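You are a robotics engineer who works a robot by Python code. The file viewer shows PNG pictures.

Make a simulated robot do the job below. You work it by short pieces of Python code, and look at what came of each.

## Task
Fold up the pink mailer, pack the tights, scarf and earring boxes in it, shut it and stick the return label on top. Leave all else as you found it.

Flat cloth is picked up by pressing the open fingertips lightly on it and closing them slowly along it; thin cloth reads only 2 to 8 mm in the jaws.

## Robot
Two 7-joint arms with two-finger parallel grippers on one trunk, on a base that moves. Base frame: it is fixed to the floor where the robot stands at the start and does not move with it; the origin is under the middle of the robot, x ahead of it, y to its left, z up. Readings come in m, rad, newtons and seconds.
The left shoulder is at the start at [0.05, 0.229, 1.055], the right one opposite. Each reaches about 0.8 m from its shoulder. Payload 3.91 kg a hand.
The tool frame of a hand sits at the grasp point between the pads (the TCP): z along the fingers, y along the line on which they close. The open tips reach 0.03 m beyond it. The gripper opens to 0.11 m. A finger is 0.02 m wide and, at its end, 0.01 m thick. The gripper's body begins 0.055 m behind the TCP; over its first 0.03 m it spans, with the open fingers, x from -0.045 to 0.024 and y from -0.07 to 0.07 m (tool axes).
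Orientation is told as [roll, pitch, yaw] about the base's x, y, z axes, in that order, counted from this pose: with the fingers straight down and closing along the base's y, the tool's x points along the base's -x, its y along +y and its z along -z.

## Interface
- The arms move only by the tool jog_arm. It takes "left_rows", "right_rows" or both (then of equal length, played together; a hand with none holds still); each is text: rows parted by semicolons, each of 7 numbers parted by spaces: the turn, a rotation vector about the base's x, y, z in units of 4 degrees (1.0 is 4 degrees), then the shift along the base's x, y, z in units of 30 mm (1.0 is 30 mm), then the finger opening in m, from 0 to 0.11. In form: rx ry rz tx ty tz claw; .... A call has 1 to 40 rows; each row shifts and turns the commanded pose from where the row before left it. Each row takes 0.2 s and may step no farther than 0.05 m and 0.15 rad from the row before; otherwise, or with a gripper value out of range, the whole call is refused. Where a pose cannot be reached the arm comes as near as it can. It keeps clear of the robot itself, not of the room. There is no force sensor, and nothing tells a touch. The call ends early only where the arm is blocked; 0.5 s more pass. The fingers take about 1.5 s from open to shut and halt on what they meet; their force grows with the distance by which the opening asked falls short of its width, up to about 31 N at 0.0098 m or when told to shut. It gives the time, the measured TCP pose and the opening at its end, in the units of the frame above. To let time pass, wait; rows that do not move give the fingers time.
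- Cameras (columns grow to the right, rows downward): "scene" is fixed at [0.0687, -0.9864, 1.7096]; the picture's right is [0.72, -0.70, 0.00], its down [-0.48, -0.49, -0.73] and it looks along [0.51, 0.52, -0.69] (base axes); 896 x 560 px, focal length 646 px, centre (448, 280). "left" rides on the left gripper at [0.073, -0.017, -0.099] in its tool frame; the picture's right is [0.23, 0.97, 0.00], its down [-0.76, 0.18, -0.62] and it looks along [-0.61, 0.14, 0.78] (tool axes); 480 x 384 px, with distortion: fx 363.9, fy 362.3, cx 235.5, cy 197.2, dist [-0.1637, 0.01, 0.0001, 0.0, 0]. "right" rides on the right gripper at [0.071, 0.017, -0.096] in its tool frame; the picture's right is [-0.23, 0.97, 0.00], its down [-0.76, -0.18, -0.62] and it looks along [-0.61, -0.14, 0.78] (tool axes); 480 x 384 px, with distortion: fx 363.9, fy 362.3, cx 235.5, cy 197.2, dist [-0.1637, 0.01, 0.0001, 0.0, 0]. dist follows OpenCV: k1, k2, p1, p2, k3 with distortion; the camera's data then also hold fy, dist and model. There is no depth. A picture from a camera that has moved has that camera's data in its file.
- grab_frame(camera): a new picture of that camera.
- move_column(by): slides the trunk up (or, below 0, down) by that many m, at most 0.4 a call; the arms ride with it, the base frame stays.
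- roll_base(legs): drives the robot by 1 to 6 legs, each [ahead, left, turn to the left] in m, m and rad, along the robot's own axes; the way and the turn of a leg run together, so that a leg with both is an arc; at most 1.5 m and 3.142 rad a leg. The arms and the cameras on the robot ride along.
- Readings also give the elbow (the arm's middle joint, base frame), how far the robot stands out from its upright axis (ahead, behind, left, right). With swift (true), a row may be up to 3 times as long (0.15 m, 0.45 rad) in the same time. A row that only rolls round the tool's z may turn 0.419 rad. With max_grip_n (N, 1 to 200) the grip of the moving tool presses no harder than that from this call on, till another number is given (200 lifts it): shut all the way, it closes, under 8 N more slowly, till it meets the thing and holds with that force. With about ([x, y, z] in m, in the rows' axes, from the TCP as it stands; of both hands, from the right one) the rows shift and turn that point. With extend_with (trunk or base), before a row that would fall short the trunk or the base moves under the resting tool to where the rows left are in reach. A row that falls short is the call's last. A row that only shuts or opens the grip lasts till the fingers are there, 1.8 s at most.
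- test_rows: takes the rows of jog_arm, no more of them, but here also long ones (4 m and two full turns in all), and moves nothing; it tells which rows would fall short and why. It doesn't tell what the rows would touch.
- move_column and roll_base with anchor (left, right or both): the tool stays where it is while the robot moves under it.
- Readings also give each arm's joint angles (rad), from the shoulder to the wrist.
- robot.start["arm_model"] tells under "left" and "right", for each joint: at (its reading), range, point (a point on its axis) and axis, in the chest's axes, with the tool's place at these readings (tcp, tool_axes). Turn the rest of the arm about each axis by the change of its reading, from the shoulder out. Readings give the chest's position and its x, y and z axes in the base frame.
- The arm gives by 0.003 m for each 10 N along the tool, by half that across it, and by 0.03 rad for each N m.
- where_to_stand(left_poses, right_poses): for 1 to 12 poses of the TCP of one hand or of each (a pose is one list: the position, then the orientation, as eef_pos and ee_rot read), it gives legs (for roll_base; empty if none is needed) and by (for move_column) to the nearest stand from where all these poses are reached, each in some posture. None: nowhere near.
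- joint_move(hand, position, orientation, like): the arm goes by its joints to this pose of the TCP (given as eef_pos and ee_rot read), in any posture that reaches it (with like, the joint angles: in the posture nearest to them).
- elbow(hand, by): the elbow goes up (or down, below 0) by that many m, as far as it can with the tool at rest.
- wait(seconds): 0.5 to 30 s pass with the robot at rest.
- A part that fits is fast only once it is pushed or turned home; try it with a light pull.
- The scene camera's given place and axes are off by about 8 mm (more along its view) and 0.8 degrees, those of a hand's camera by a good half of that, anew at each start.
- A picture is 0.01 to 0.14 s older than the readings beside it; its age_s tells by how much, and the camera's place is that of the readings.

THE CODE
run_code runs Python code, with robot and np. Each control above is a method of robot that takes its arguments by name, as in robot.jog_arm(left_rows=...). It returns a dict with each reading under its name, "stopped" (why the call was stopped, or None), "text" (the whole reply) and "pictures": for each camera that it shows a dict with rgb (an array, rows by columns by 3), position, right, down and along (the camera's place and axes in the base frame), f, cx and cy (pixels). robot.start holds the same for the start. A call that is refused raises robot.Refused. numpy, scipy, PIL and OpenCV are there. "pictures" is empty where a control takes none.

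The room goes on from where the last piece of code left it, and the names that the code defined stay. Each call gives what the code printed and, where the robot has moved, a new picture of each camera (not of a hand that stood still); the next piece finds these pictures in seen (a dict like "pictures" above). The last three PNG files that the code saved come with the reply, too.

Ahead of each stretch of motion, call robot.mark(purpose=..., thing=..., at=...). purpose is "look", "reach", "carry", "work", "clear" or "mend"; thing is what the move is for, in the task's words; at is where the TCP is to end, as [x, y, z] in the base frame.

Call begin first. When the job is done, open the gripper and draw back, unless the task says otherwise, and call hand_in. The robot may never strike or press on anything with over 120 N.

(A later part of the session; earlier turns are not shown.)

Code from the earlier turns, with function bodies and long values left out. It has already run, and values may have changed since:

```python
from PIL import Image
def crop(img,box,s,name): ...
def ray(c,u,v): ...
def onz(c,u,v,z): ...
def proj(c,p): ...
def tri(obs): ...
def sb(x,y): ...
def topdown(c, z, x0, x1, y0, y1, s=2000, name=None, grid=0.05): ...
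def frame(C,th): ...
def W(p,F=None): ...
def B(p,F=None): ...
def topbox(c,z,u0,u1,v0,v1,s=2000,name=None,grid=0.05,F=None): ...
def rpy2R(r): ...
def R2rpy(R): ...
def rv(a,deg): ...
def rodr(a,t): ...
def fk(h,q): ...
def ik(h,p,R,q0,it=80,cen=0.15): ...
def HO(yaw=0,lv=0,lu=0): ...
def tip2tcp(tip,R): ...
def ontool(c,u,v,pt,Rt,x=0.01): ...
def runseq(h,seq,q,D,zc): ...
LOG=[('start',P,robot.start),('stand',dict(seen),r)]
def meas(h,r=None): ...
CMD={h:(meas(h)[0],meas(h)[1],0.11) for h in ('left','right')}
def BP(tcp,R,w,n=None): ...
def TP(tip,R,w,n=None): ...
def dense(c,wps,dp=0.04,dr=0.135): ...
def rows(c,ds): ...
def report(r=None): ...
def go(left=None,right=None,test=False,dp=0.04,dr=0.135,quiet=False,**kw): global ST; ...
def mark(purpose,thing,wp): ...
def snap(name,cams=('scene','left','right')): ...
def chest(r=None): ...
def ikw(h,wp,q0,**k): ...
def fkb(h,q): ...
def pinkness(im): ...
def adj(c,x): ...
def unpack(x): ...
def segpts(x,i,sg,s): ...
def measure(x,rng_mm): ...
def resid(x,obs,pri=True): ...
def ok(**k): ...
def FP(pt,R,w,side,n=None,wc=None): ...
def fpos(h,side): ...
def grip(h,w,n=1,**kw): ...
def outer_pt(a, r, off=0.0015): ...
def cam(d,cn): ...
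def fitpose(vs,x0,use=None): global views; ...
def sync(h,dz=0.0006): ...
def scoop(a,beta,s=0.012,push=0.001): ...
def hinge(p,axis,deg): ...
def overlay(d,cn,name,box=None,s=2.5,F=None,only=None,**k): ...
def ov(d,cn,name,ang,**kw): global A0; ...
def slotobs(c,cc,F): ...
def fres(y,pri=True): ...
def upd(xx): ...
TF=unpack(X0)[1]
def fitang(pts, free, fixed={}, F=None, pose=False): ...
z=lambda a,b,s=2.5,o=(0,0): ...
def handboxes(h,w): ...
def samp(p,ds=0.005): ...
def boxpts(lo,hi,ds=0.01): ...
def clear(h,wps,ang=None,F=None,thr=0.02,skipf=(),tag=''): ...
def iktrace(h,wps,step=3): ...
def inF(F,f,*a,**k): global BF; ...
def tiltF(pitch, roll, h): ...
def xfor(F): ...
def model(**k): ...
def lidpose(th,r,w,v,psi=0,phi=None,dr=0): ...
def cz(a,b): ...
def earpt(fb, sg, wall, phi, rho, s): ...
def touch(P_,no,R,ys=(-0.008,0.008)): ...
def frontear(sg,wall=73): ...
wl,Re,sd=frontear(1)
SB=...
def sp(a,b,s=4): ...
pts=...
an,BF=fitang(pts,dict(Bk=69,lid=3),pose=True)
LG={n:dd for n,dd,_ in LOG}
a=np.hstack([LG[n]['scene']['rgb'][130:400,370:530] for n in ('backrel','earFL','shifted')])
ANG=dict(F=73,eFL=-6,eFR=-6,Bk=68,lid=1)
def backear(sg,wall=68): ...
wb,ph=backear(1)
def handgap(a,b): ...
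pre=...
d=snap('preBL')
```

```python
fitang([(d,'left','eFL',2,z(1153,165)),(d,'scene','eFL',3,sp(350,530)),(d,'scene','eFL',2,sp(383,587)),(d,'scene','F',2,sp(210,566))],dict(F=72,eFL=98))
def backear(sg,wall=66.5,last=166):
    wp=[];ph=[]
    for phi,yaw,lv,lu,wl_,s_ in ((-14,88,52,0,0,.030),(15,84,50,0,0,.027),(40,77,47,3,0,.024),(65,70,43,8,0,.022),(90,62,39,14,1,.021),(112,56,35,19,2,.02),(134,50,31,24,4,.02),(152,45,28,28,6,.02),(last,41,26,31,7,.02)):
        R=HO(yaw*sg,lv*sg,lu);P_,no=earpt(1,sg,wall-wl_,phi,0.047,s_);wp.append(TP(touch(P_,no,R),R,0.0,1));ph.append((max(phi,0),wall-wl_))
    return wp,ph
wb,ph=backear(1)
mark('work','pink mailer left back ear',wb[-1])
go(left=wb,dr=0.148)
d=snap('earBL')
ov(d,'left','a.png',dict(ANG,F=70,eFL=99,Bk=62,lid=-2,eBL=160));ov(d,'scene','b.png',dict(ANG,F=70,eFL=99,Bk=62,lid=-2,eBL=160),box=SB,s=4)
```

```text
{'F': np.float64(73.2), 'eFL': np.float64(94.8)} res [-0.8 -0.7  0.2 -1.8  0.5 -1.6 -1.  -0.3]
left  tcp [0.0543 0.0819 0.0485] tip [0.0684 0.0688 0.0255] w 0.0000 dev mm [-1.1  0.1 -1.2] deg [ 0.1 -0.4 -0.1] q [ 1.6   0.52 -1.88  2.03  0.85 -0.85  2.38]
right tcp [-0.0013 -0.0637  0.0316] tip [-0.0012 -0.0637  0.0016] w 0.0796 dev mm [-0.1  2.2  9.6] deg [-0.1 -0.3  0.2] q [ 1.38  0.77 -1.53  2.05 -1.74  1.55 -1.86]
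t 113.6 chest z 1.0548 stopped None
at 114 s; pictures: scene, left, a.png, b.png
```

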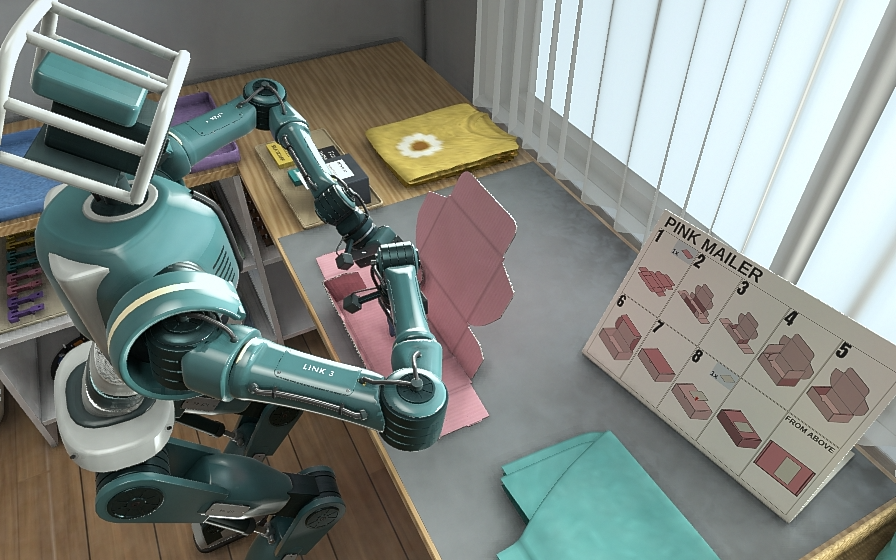

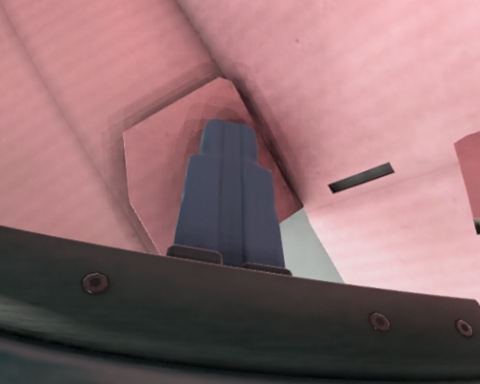

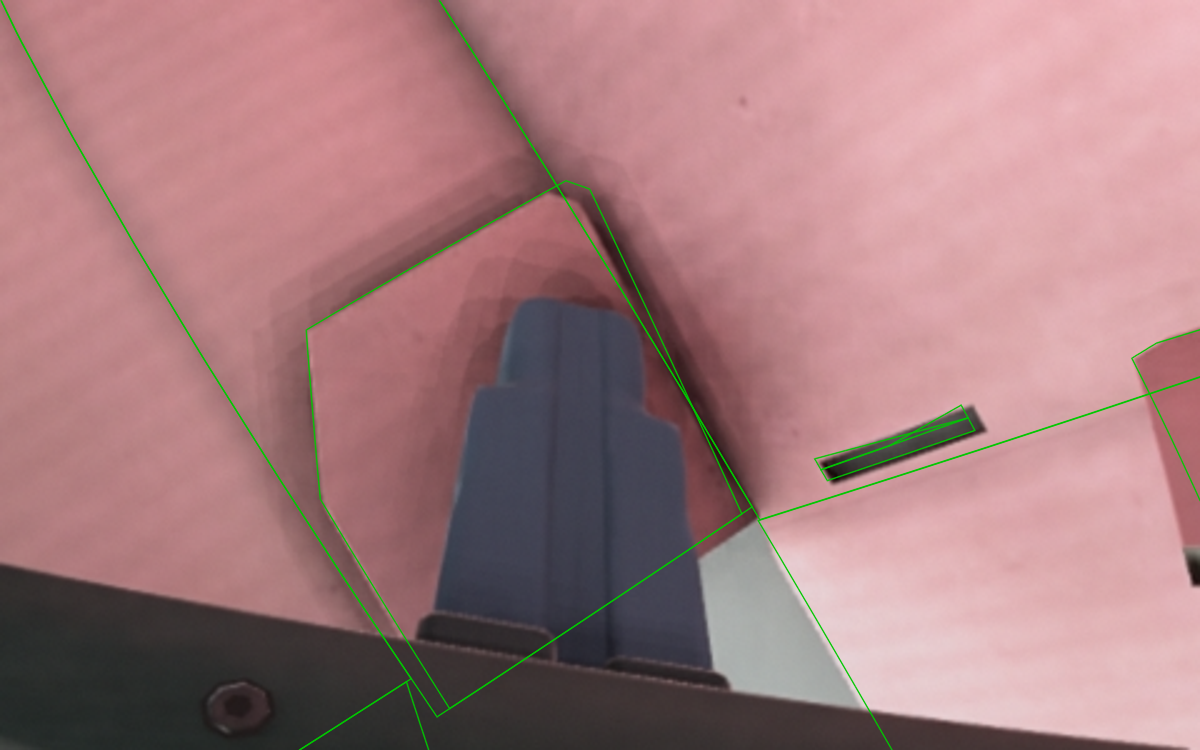

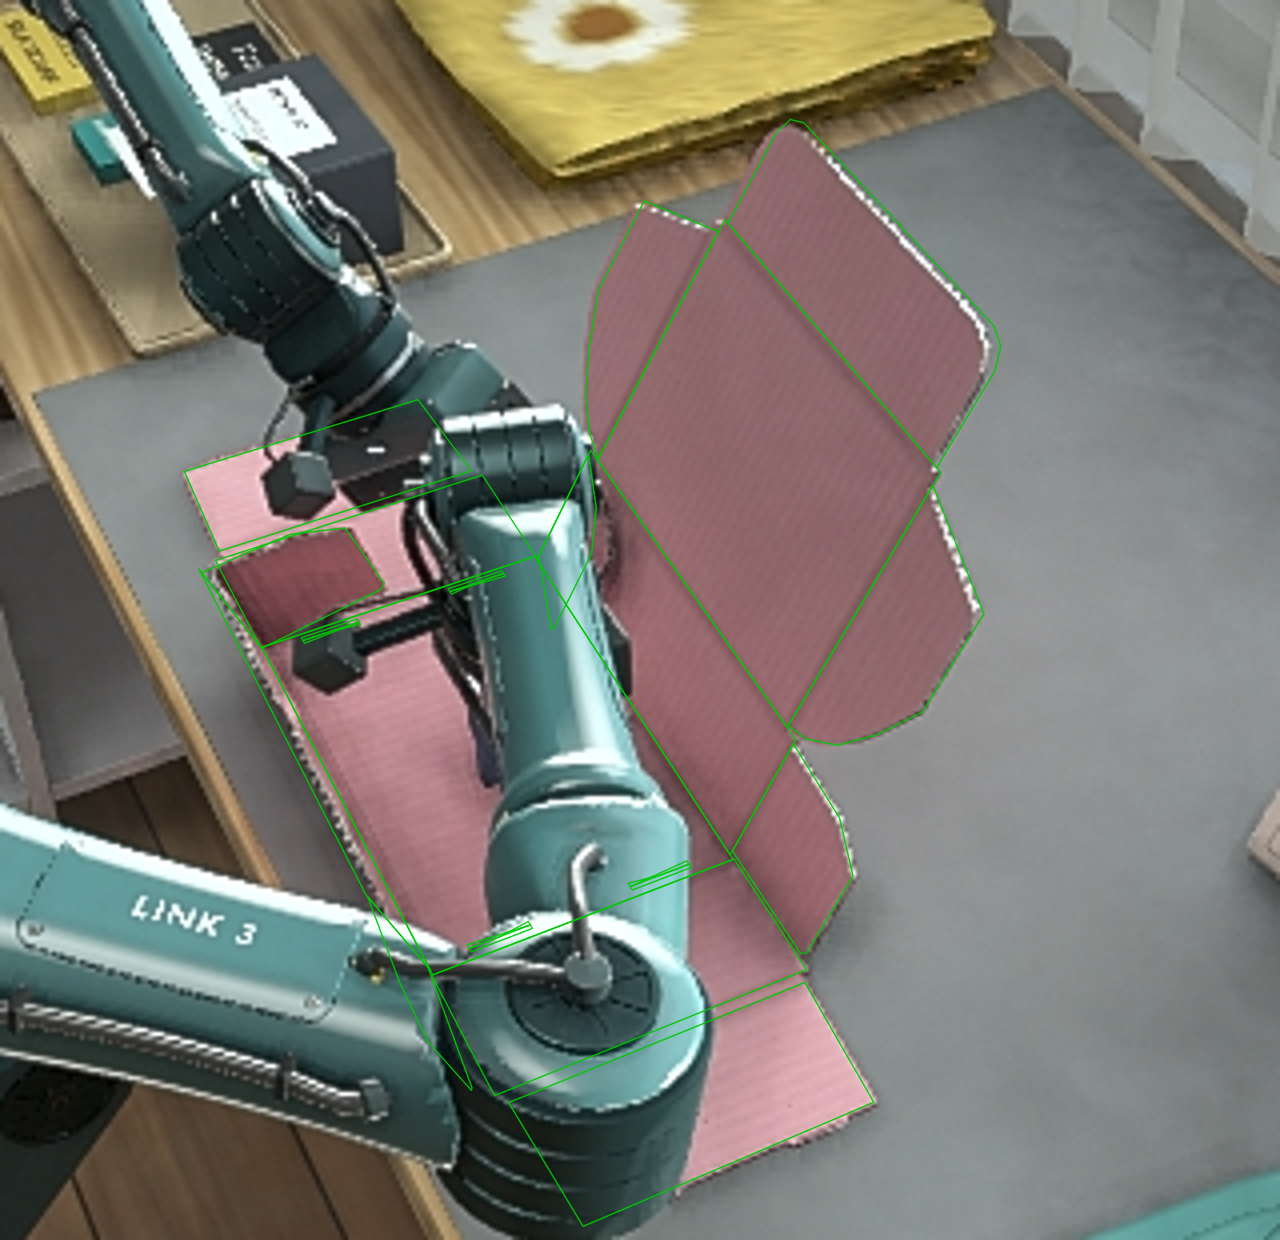

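```python
ANG=dict(F=73,eFL=95,eFR=-6,Bk=66,lid=-2,eBL=90)
Rh=HO(-90,0,-3)
wl=[TP([0.048,0.086,0.04],HO(36,24,24),0.0,1),TP([0.032,0.112,0.055],HO(28,20,18),0.0,2),TP([0.01,0.115,0.10],HO(8,14,10),0.0,3),TP([-0.04,0.075,0.11],HO(-45,6,3),0.11,7),TP([-0.058,0.055,0.09],Rh,0.11,6),FP([-0.003,0.055,0.012],Rh,0.11,1,2),FP([-0.003,0.055,-0.011],Rh,0.11,1,3)]
we,ReR,sdR=frontear(-1)
wr=[CMD['right']+(3,),TP([0.0,-0.07,0.05],HO(-5,-3),0.0,2),TP([-0.02,-0.15,0.10],HO(-35,-20),0.0,5),TP([-0.10,-0.205,0.08],HO(-75,-42),0.0,6),TP([-0.118,-0.19,0.045],ReR,0.0,3),we[0]]
clear('left',wl,ANG,thr=0.012);clear('right',wr,ANG,thr=0.012)
dl,dr_=dense(CMD['left'],wl,dr=0.148),dense(CMD['right'],wr,dr=0.148);n=max(len(dl),len(dr_))
print(min(handgap(dl[min(i,len(dl)-1)],dr_[min(i,len(dr_)-1)]) for i in range(0,n,2)))
iktrace('right',wr+we[1:],5)
if ok(left=wl,right=wr):
    mark('reach','pink mailer right front ear',wr[-1])
    go(left=wl,right=wr,dr=0.148)
    d=snap('preFR')
    ov(d,'right','a.png',ANG);ov(d,'scene','b.png',ANG,box=SB,s=4)
```

```text
left 24 rows; tip+1-table -0.010@23, fin+1-eBL -0.005@0, tip+1-eBL -0.004@1, tip-1-eBL -0.004@2, tip+1-floor -0.004@22, tip-1-table -0.004@23, fin-1-eBL -0.003@1, body-F 0.012@23
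 right 21 rows; tip+1-table -0.007@2, tip-1-table -0.007@2, tip+1-floor -0.003@0, tip-1-floor 0.002@2, tip-1-sR 0.002@2, fin+1-eFR 0.004@20, tip+1-eFR 0.010@20
(np.float64(0.05), 'body', 'body')
0 err 0.000 marg 0.48 [ 1.39  0.78 -1.58  2.03 -1.74  1.51 -1.86] elbow [-0.1  -0.35  0.23]
5 err 0.000 marg 0.42 [ 1.57  0.93 -1.55  2.09 -1.51  1.49 -1.76] elbow [-0.13 -0.38  0.27]
10 err 0.000 marg 0.36 [ 1.53  1.37 -1.45  2.15 -1.23  1.37 -1.63] elbow [-0.25 -0.45  0.27]
15 err 0.000 marg 0.32 [ 1.33  1.79 -1.48  2.19 -0.89  1.17 -1.6 ] elbow [-0.38 -0.46  0.29]
20 err 0.000 marg 0.27 [ 1.11  1.73 -1.55  2.24 -0.82  0.89 -1.52] elbow [-0.36 -0.46  0.29]
25 err 0.000 marg 0.35 [ 1.04  1.6  -1.42  2.16 -0.85  0.89 -1.42] elbow [-0.32 -0.46  0.27]
29 err 0.000 marg 0.27 [ 1.    1.48 -1.35  2.24 -1.02  0.8  -1.18] elbow [-0.29 -0.46  0.25]
24 rows: every row is in reach
left  tcp [-0.0575  0.0553  0.0316] tip [-0.0578  0.0552  0.0016] w 0.1089 dev mm [-1.2  0.3  9.8] deg [-0.3 -2.6  0. ] q [ 1.71  0.16 -1.86  1.89  1.63 -1.27  0.1 ]
right tcp [-0.1171 -0.1774  0.0475] tip [-0.117  -0.1544  0.0282] w 0.0002 dev mm [-1.1  3.6 -1.7] deg [-0.2 -0.3 -0.1] q [ 1.18  1.73 -1.61  2.26 -0.85  0.88 -1.5 ]
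t 119.3 chest z 1.052 stopped None
at 119 s; pictures: scene, right, left, a.png, b.png
```

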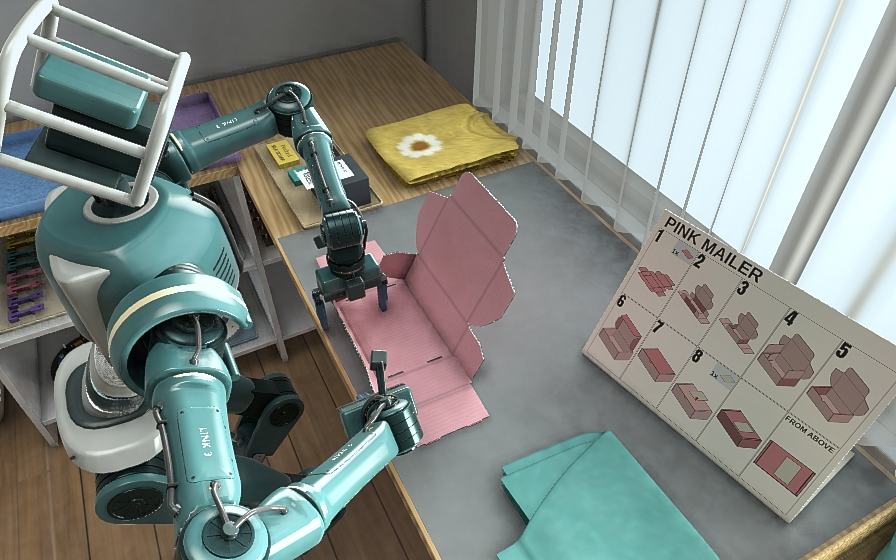

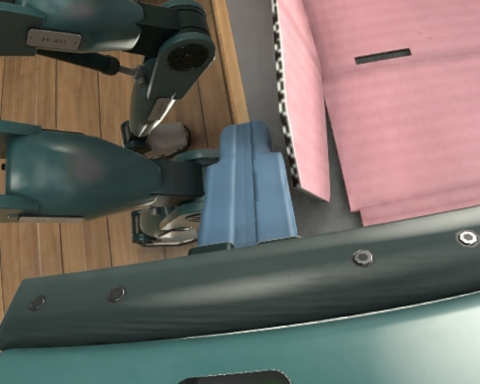

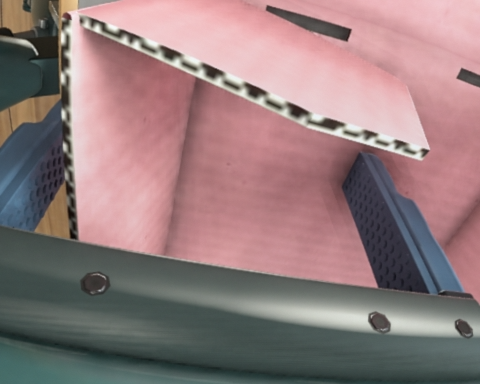

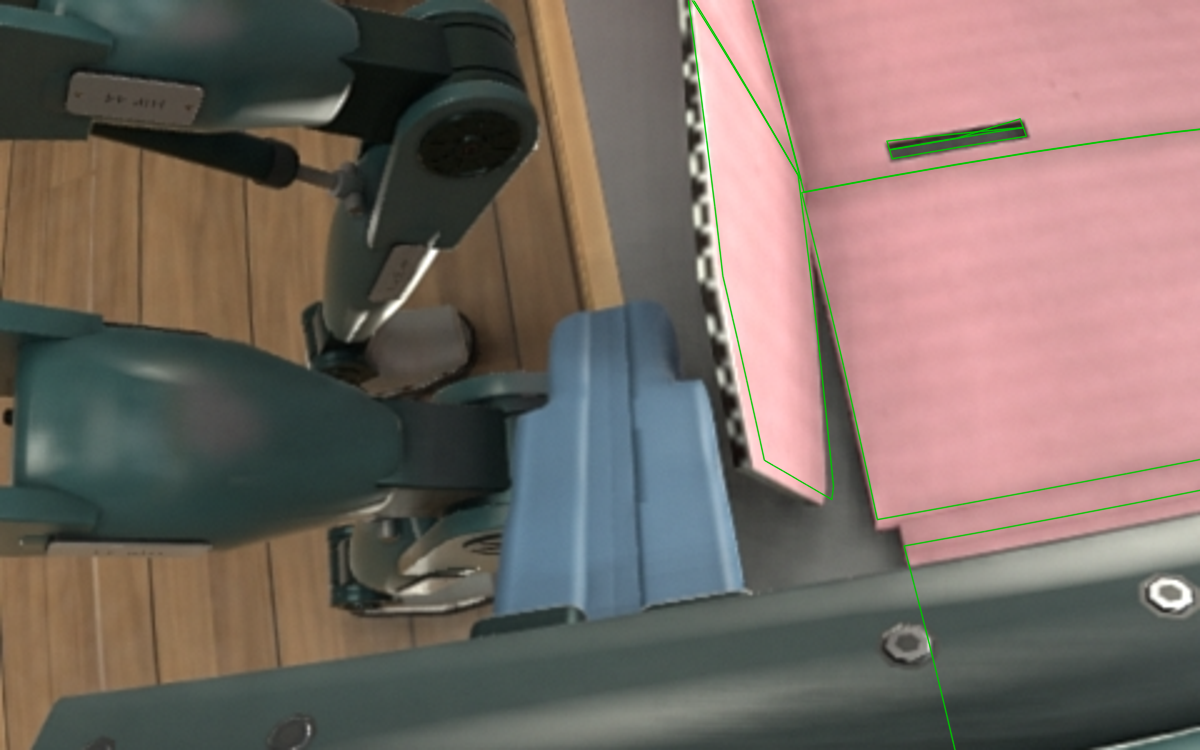

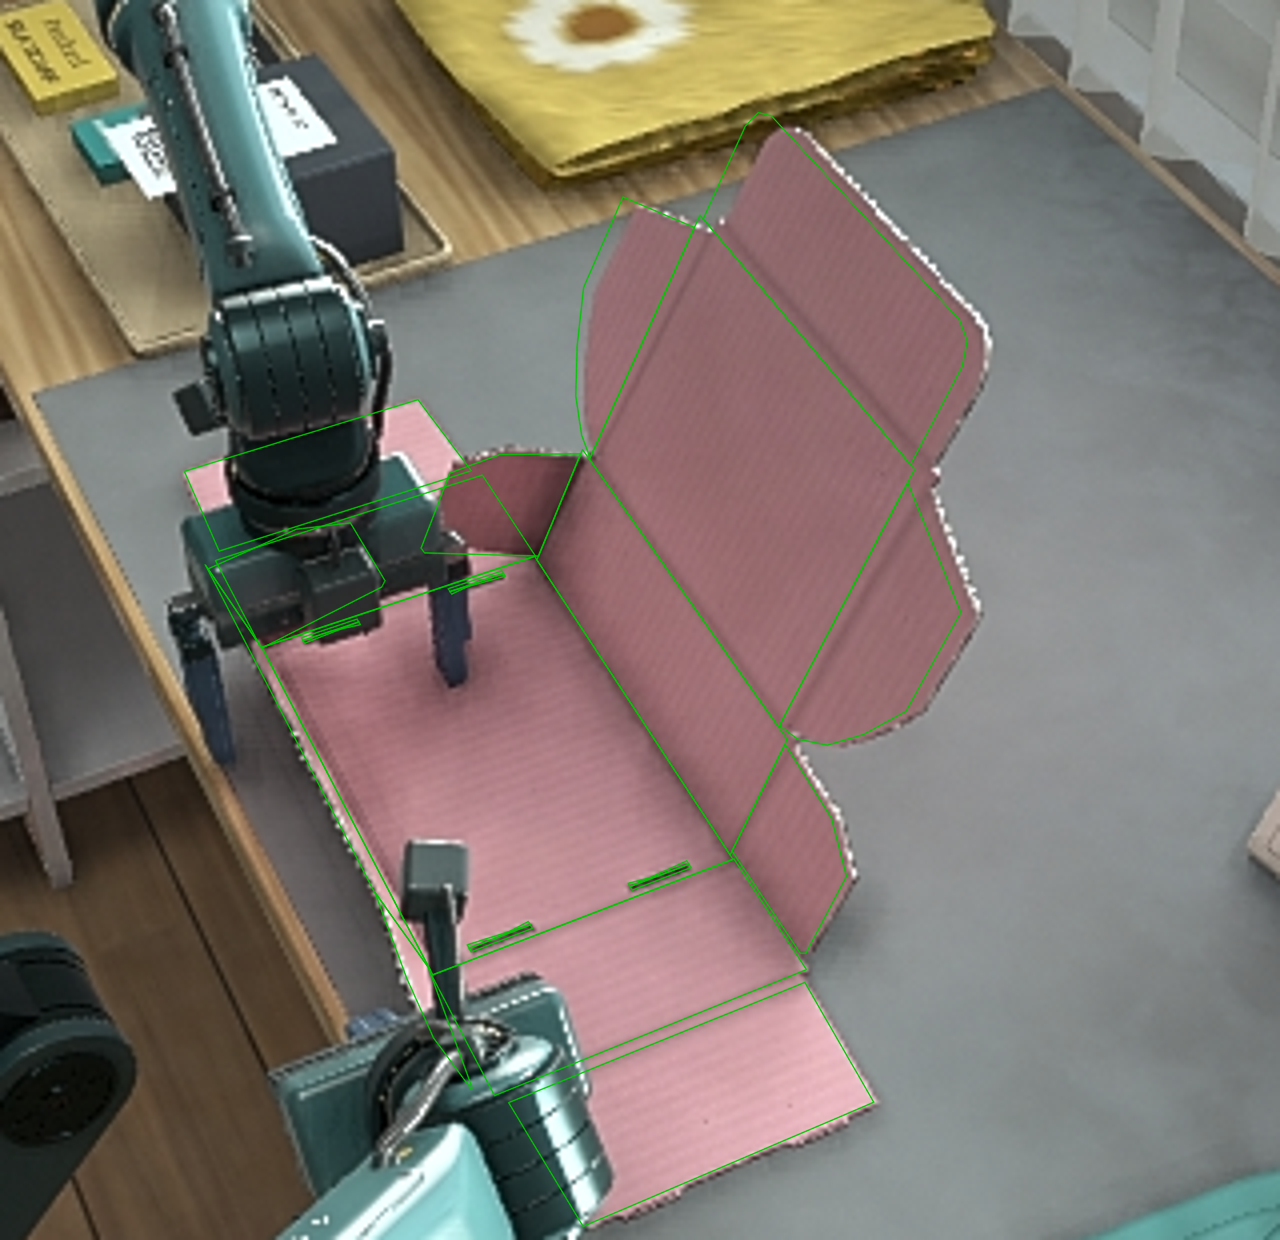

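```python
an,_=fitang([(d,'scene','wL',5,sp(636,206)),(d,'scene','wR',5,sp(981,610)),(d,'scene','lid',3,sp(937,471)),(d,'scene','Bk',3,sp(792,738)),(d,'scene','Bk',2,sp(586,452)),(d,'scene','eBL',3,sp(453,462)),(d,'scene','eBR',3,sp(854,872))],dict(Bk=63,lid=-1,eBL=90,eBR=0))
ANG.update(an);ANG['F']=72
wr=we[1:]+[TP([-0.074,-0.082,0.031],ReR,0.045,1),TP([-0.072,-0.079,0.030],ReR,0.03,1),TP([-0.0705,-0.078,0.030],ReR,0.0095,5)]
mark('work','pink mailer right front ear',wr[-1])
go(right=wr)
d1=snap('earFR')
ov(d1,'right','c.png',dict(ANG,F=90,eFR=168))
pre=[TP([-0.068,-0.076,0.031],ReR,0.05,3),TP([-0.052,-0.085,0.034],ReR,0.11,4),TP([-0.045,-0.155,0.04],ReR,0.11,2),TP([0.0,-0.185,0.042],HO(-90,-50),0.0,3),TP([0.045,-0.209,0.045],HO(-89,-51),0.0,4),TP([0.105,-0.207,0.04],HO(-88,-52),0.0,2),TP([0.124,-0.182,0.032],HO(-88,-52),0.0,1)]
wb,ph=backear(-1,wall=63,last=168)
clear('right',pre+wb[:1],dict(ANG,eFR=92),thr=0.015)
clear('right',{'ds':[w_[:3] for w_ in wb]},lambda i:dict(ANG,eFR=92,eBR=ph[i][0]),skipf=('eBR',),thr=0.015)
print([handgap(CMD['left'],w_) for w_ in wb[-3:]]);iktrace('right',pre+wb,5);ok(right=pre+wb)
```

```text
{'Bk': np.float64(63.7), 'lid': np.float64(-3.4), 'eBL': np.float64(85.7), 'eBR': np.float64(-1.8)} res [ 1.  -1.5 -0.4  0.9 -0.3  0.2  0.1  0.4  0.3 -0.5 -0.3  0.1  0.1  1. ]
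left  tcp [-0.0571  0.0545  0.031 ] tip [-0.0571  0.0544  0.001 ] w 0.1095 dev mm [-0.7 -0.5  9.2] deg [-0.3 -2.9  0. ] q [ 1.71  0.16 -1.86  1.89  1.62 -1.27  0.1 ]
right tcp [-0.0707 -0.1004  0.0469] tip [-0.0704 -0.0775  0.0275] w 0.0083 dev mm [-0.2  0.6 -2.3] deg [-0.4 -0.5 -0.3] q [ 1.18  1.43 -1.54  2.25 -1.06  0.75 -1.13]
t 124.9 chest z 1.0519 stopped None
 right 20 rows; fin+1-eFR -0.007@0, fin-1-F -0.004@2, fin-1-eFR -0.003@2, fin-1-eBR -0.002@19, tip-1-F 0.003@2, tip-1-eBR 0.007@19, tip+1-eFR 0.008@0, tip+1-table 0.008@19, tip-1-table 0.008@19, fin+1-eBR 0.010@19, tip-1-eFR 0.012@1, tip+1-eBR 0.014@19
 right 9 rows; tip+1-Bk 0.007@8, tip-1-Bk 0.007@8, tip+1-table 0.008@0, tip-1-table 0.008@0
[(np.float64(0.066), 'wrist', 'cam'), (np.float64(0.052), 'wrist', 'cam'), (np.float64(0.043), 'body', 'cam')]
0 err 0.000 marg 0.28 [ 1.16  1.43 -1.51  2.24 -1.04  0.77 -1.13] elbow [-0.27 -0.45  0.25]
5 err 0.000 marg 0.33 [ 1.09  1.41 -1.41  2.19 -1.03  0.82 -1.14] elbow [-0.27 -0.45  0.24]
10 err 0.000 marg 0.61 [ 1.04  1.47 -1.3   1.9  -0.81  1.08 -1.44] elbow [-0.28 -0.46  0.25]
15 err 0.000 marg 0.75 [ 1.06  1.32 -1.23  1.59 -0.8   1.25 -1.52] elbow [-0.24 -0.45  0.23]
20 err 0.000 marg 0.80 [ 1.08  1.12 -1.23  1.49 -0.9   1.21 -1.53] elbow [-0.2  -0.42  0.21]
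25 err 0.000 marg 0.59 [ 1.06  1.28 -1.2   1.92 -1.19  0.98 -1.6 ] elbow [-0.24 -0.44  0.23]
30 err 0.000 marg 0.36 [ 1.09  1.2  -1.24  2.15 -1.76  0.89 -1.44] elbow [-0.21 -0.43  0.22]
33 err 0.000 marg 0.34 [ 1.08  1.11 -1.28  2.17 -2.08  0.91 -1.41] elbow [-0.19 -0.42  0.2 ]
34 rows: every row is in reach
at 125 s; pictures: scene, right, c.png
```

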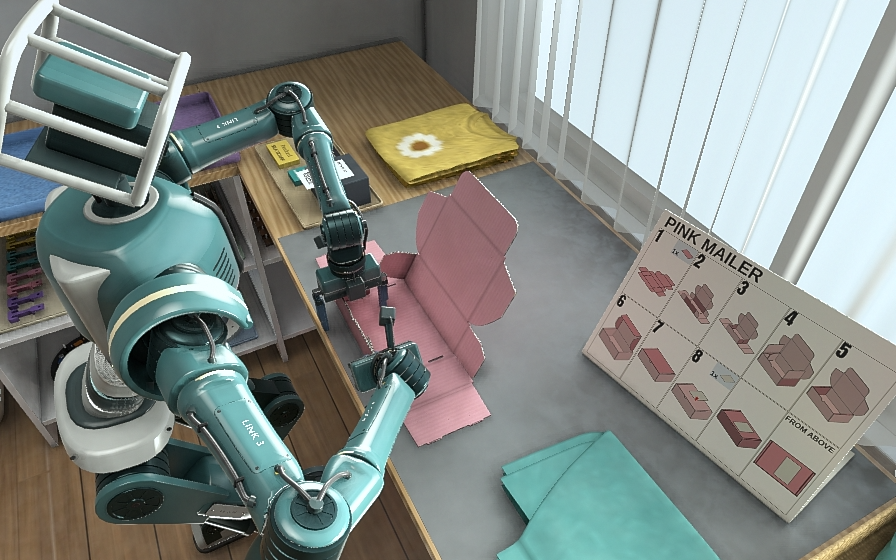

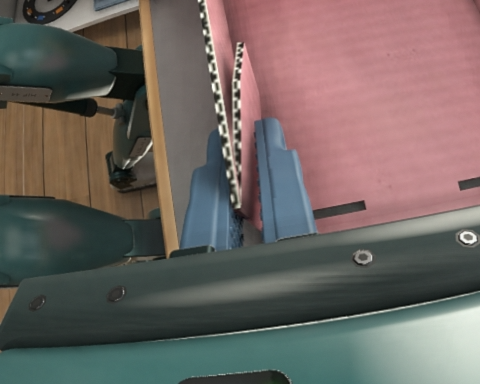

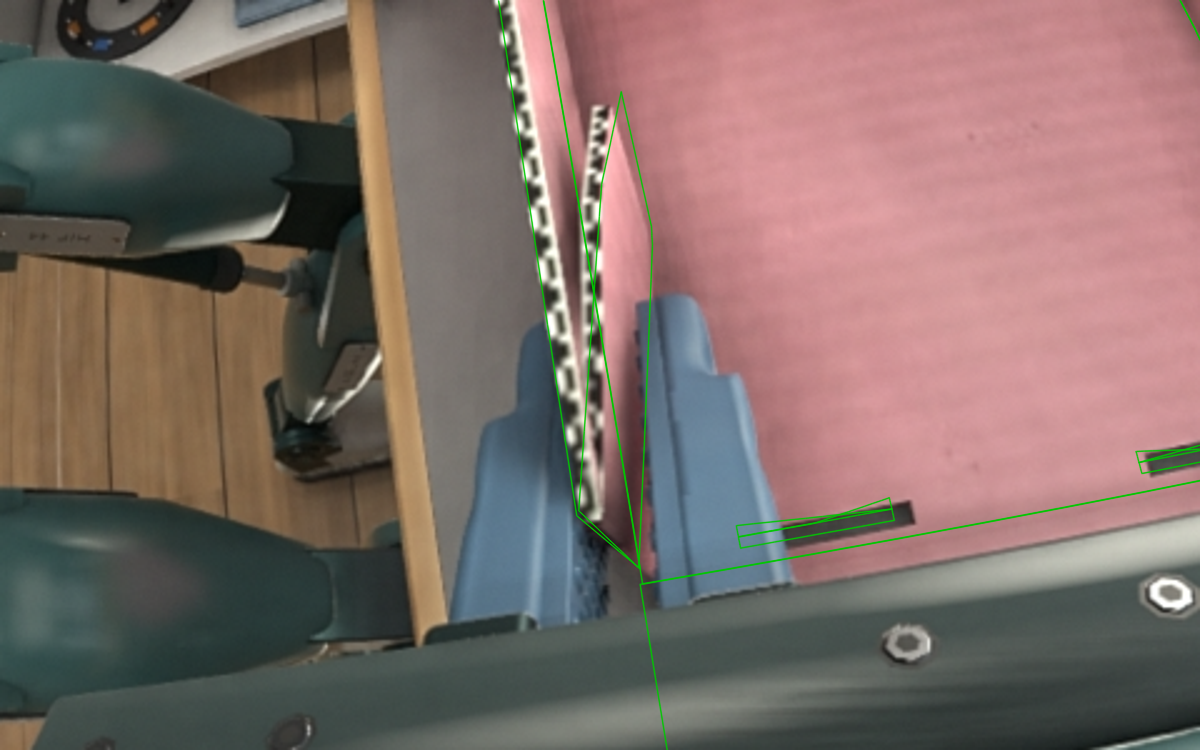

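```python
import inspect
print(ANG)
print(BF, TF)
for w in pre: print(w)
print(len(wb))
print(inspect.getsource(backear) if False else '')
report()
```

```text
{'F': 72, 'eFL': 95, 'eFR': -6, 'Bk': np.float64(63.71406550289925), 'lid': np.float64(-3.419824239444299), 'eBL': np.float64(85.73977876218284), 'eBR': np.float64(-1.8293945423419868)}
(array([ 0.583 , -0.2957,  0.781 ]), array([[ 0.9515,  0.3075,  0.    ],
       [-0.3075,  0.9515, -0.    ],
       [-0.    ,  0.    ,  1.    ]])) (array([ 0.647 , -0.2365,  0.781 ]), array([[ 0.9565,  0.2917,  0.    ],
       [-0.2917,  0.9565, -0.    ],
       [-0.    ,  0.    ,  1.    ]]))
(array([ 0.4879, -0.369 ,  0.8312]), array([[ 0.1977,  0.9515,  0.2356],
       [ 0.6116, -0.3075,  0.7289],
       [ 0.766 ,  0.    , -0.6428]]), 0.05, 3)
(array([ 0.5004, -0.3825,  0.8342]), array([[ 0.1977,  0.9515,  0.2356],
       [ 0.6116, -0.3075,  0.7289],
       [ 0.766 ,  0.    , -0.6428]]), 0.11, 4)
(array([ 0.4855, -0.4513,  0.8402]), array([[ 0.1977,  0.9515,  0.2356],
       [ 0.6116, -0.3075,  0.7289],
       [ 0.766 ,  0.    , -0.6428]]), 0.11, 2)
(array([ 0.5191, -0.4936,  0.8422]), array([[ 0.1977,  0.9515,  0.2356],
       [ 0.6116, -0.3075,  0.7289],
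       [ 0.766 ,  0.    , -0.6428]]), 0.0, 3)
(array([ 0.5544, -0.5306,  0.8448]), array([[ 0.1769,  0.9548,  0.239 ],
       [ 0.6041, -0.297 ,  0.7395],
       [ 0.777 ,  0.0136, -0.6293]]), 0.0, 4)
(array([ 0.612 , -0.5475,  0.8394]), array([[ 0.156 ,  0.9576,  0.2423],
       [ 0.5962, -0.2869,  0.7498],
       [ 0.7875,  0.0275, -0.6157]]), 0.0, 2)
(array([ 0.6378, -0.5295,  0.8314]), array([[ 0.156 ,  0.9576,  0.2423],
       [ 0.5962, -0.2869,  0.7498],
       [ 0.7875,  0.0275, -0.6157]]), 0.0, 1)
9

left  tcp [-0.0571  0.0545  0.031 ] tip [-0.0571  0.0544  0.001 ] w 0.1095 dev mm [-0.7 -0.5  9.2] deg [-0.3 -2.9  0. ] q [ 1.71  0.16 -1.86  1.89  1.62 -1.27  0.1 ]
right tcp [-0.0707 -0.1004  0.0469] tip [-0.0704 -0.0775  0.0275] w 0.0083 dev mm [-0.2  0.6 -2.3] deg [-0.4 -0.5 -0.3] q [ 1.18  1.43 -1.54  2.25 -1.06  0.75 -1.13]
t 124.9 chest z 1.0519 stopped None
at 125 s; pictures: none, as the robot has not moved
```

```python
mark("reach","pink mailer: right back ear",pre[-1])
go(right=pre)
d=snap('a36')
ANG['eFR']=95
ov(d,'scene','o1.png',ANG)
ov(d,'right','o2.png',ANG)
```

```text
left  tcp [-0.0572  0.0545  0.0309] tip [-0.0572  0.0543  0.0009] w 0.1096 dev mm [-0.8 -0.5  9.1] deg [-0.3 -2.9  0. ] q [ 1.71  0.16 -1.86  1.89  1.63 -1.27  0.1 ]
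right tcp [ 0.1221 -0.2052  0.0483] tip [ 0.1221 -0.1815  0.0299] w 0.0000 dev mm [-1.9  0.5 -2.1] deg [-0.  -0.1  0.1] q [ 1.3   1.05 -1.5   1.27 -0.72  1.25 -1.61]
t 129.1 chest z 1.0513 stopped None
at 129 s; pictures: scene, right, o2.png
```

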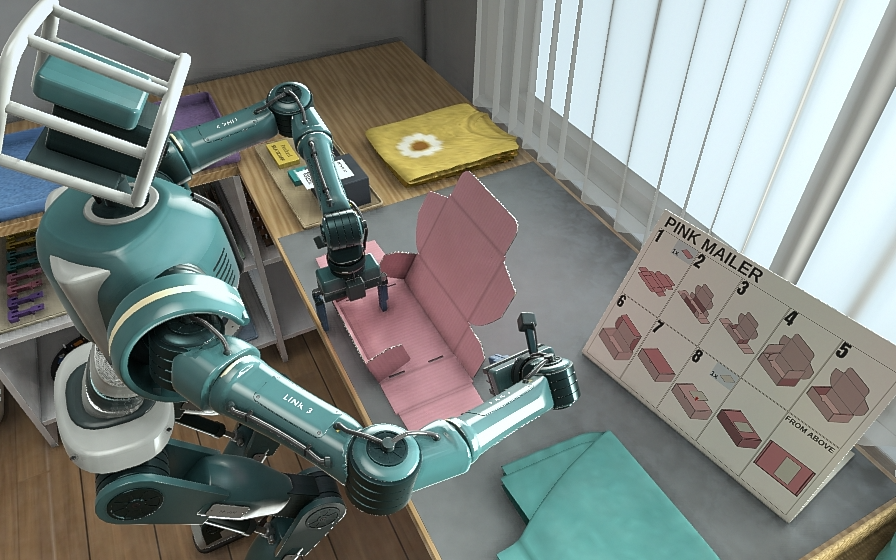

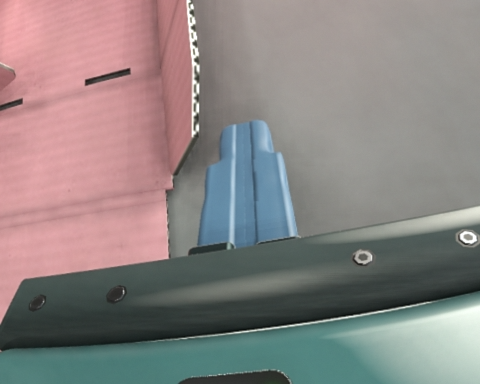

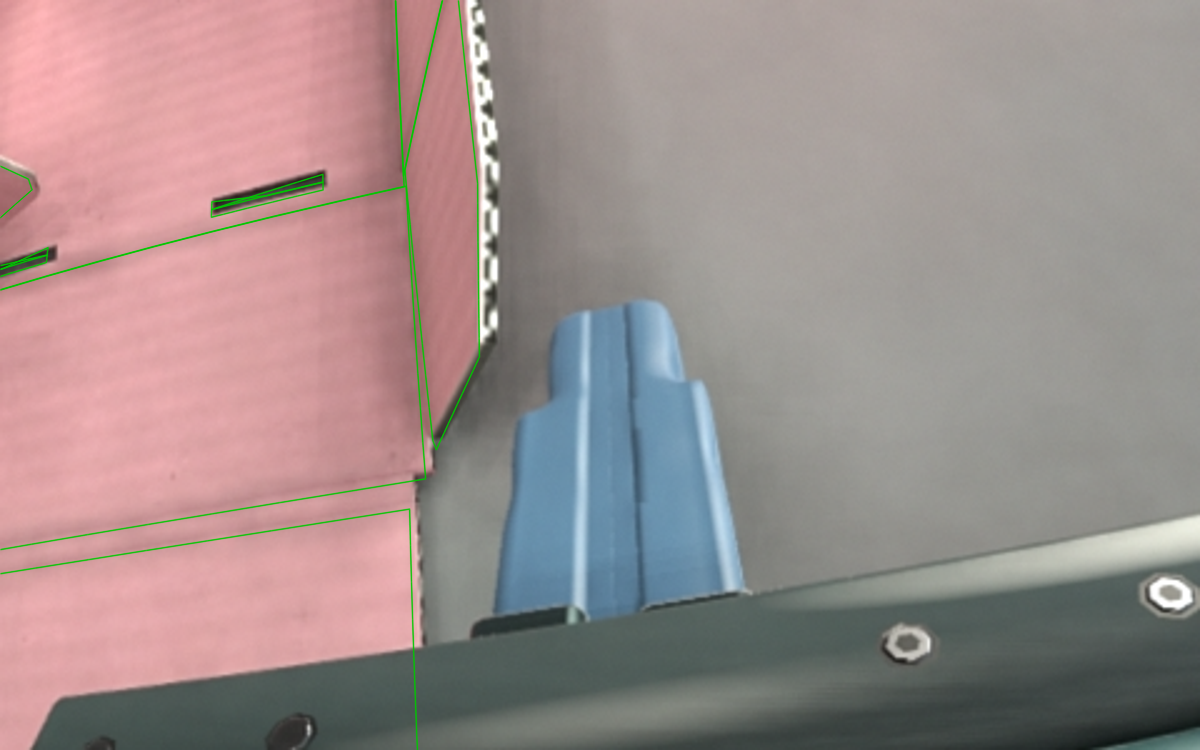

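View o1.png

```text
The path o1.png is not an absolute path, it should start with `/`. Maybe you meant /o1.png?
```

```python
import os
print(os.getcwd())
for w in wb:
    p=B(w[0]); Rb=BF[1].T@w[1]
    print(np.round(p,4), 'tip',np.round(p+0.03*Rb[:,2],4), np.round(Rb[:,2],2), np.round(Rb[:,1],2), w[2],w[3])
print(ok(right=wb))
```

```text
/workdir/runs/start0
[ 0.1118 -0.1781  0.0334] tip [ 0.1118 -0.1545  0.0149] [-0.    0.79 -0.62] [1.   0.02 0.03] 0.0 1
[ 0.0889 -0.1846  0.0425] tip [ 0.0889 -0.1616  0.0232] [ 0.    0.77 -0.64] [0.99 0.07 0.08] 0.0 1
[ 0.0672 -0.1792  0.0508] tip [ 0.0683 -0.1573  0.0303] [ 0.04  0.73 -0.68] [0.96 0.15 0.22] 0.0 1
[ 0.048  -0.1624  0.0586] tip [ 0.051  -0.142   0.0369] [ 0.1   0.68 -0.72] [0.9  0.25 0.36] 0.0 1
[ 0.0377 -0.1425  0.0632] tip [ 0.0434 -0.1236  0.0406] [ 0.19  0.63 -0.75] [0.79 0.36 0.5 ] 0.0 1
[ 0.0356 -0.1206  0.0635] tip [ 0.0436 -0.1034  0.0403] [ 0.27  0.57 -0.77] [0.68 0.46 0.57] 0.0 1
[ 0.0426 -0.0993  0.06  ] tip [ 0.0531 -0.0838  0.0365] [ 0.35  0.52 -0.78] [0.57 0.55 0.61] 0.0 1
[ 0.05   -0.0882  0.0554] tip [ 0.0624 -0.0741  0.032 ] [ 0.41  0.47 -0.78] [0.47 0.62 0.63] 0.0 1
[ 0.0588 -0.0811  0.0488] tip [ 0.0727 -0.0679  0.0257] [ 0.46  0.44 -0.77] [0.39 0.68 0.62] 0.0 1
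15 rows: every row is in reach
True
at 129 s; pictures: scene
```

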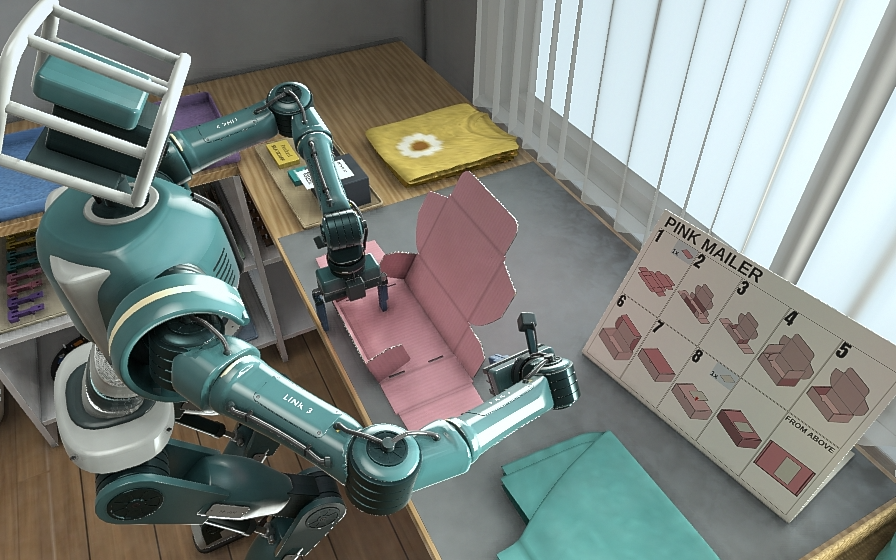

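View /workdir/runs/start0/o1.png

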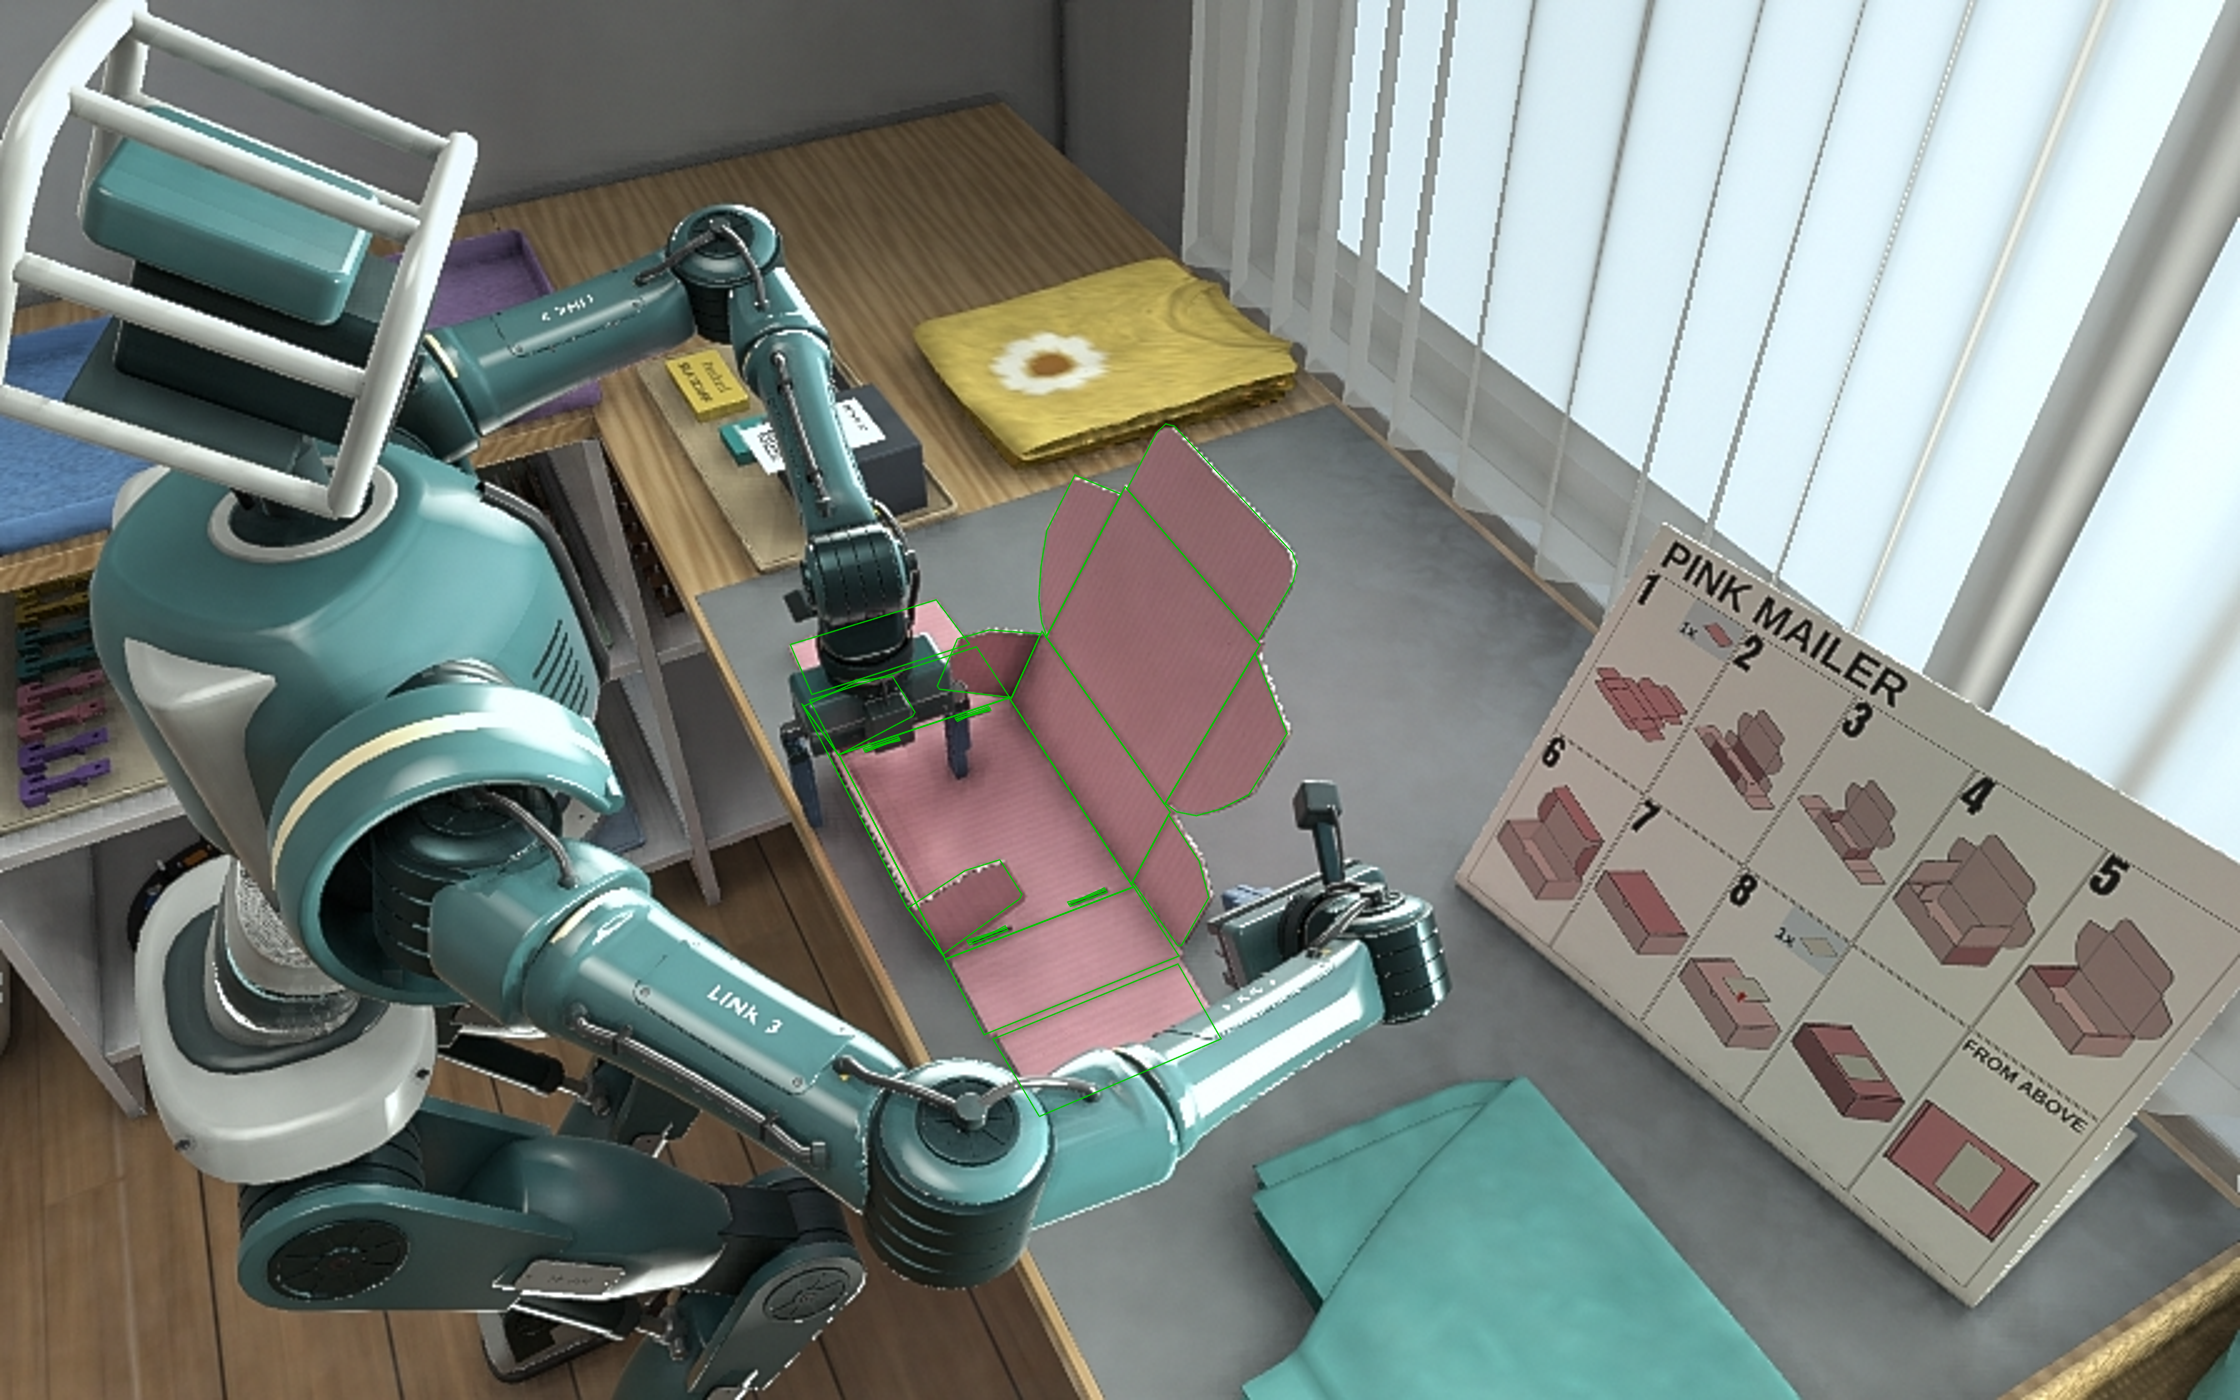

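```python
mark("work","pink mailer: right back ear",wb[-1])
go(right=wb,dr=0.148)
d=snap('a37')
A2=dict(ANG); A2['eBR']=165
ov(d,'scene','o1.png',A2,box=SB,s=4)
ov(d,'right','o2.png',A2)
```

```text
left  tcp [-0.057   0.055   0.0309] tip [-0.0571  0.0548  0.0009] w 0.1096 dev mm [-0.7 -0.   9.1] deg [-0.3 -2.8  0.1] q [ 1.71  0.16 -1.86  1.89  1.62 -1.27  0.1 ]
right tcp [ 0.0569 -0.0795  0.0472] tip [ 0.0708 -0.0663  0.0242] w 0.0000 dev mm [-1.9  1.5 -1.6] deg [ 0.1 -0.2  0.1] q [ 1.32  1.12 -1.58  2.17 -2.09  0.8  -1.32]
t 133.0 chest z 1.0537 stopped None
at 133 s; pictures: scene, right, o1.png, o2.png
```

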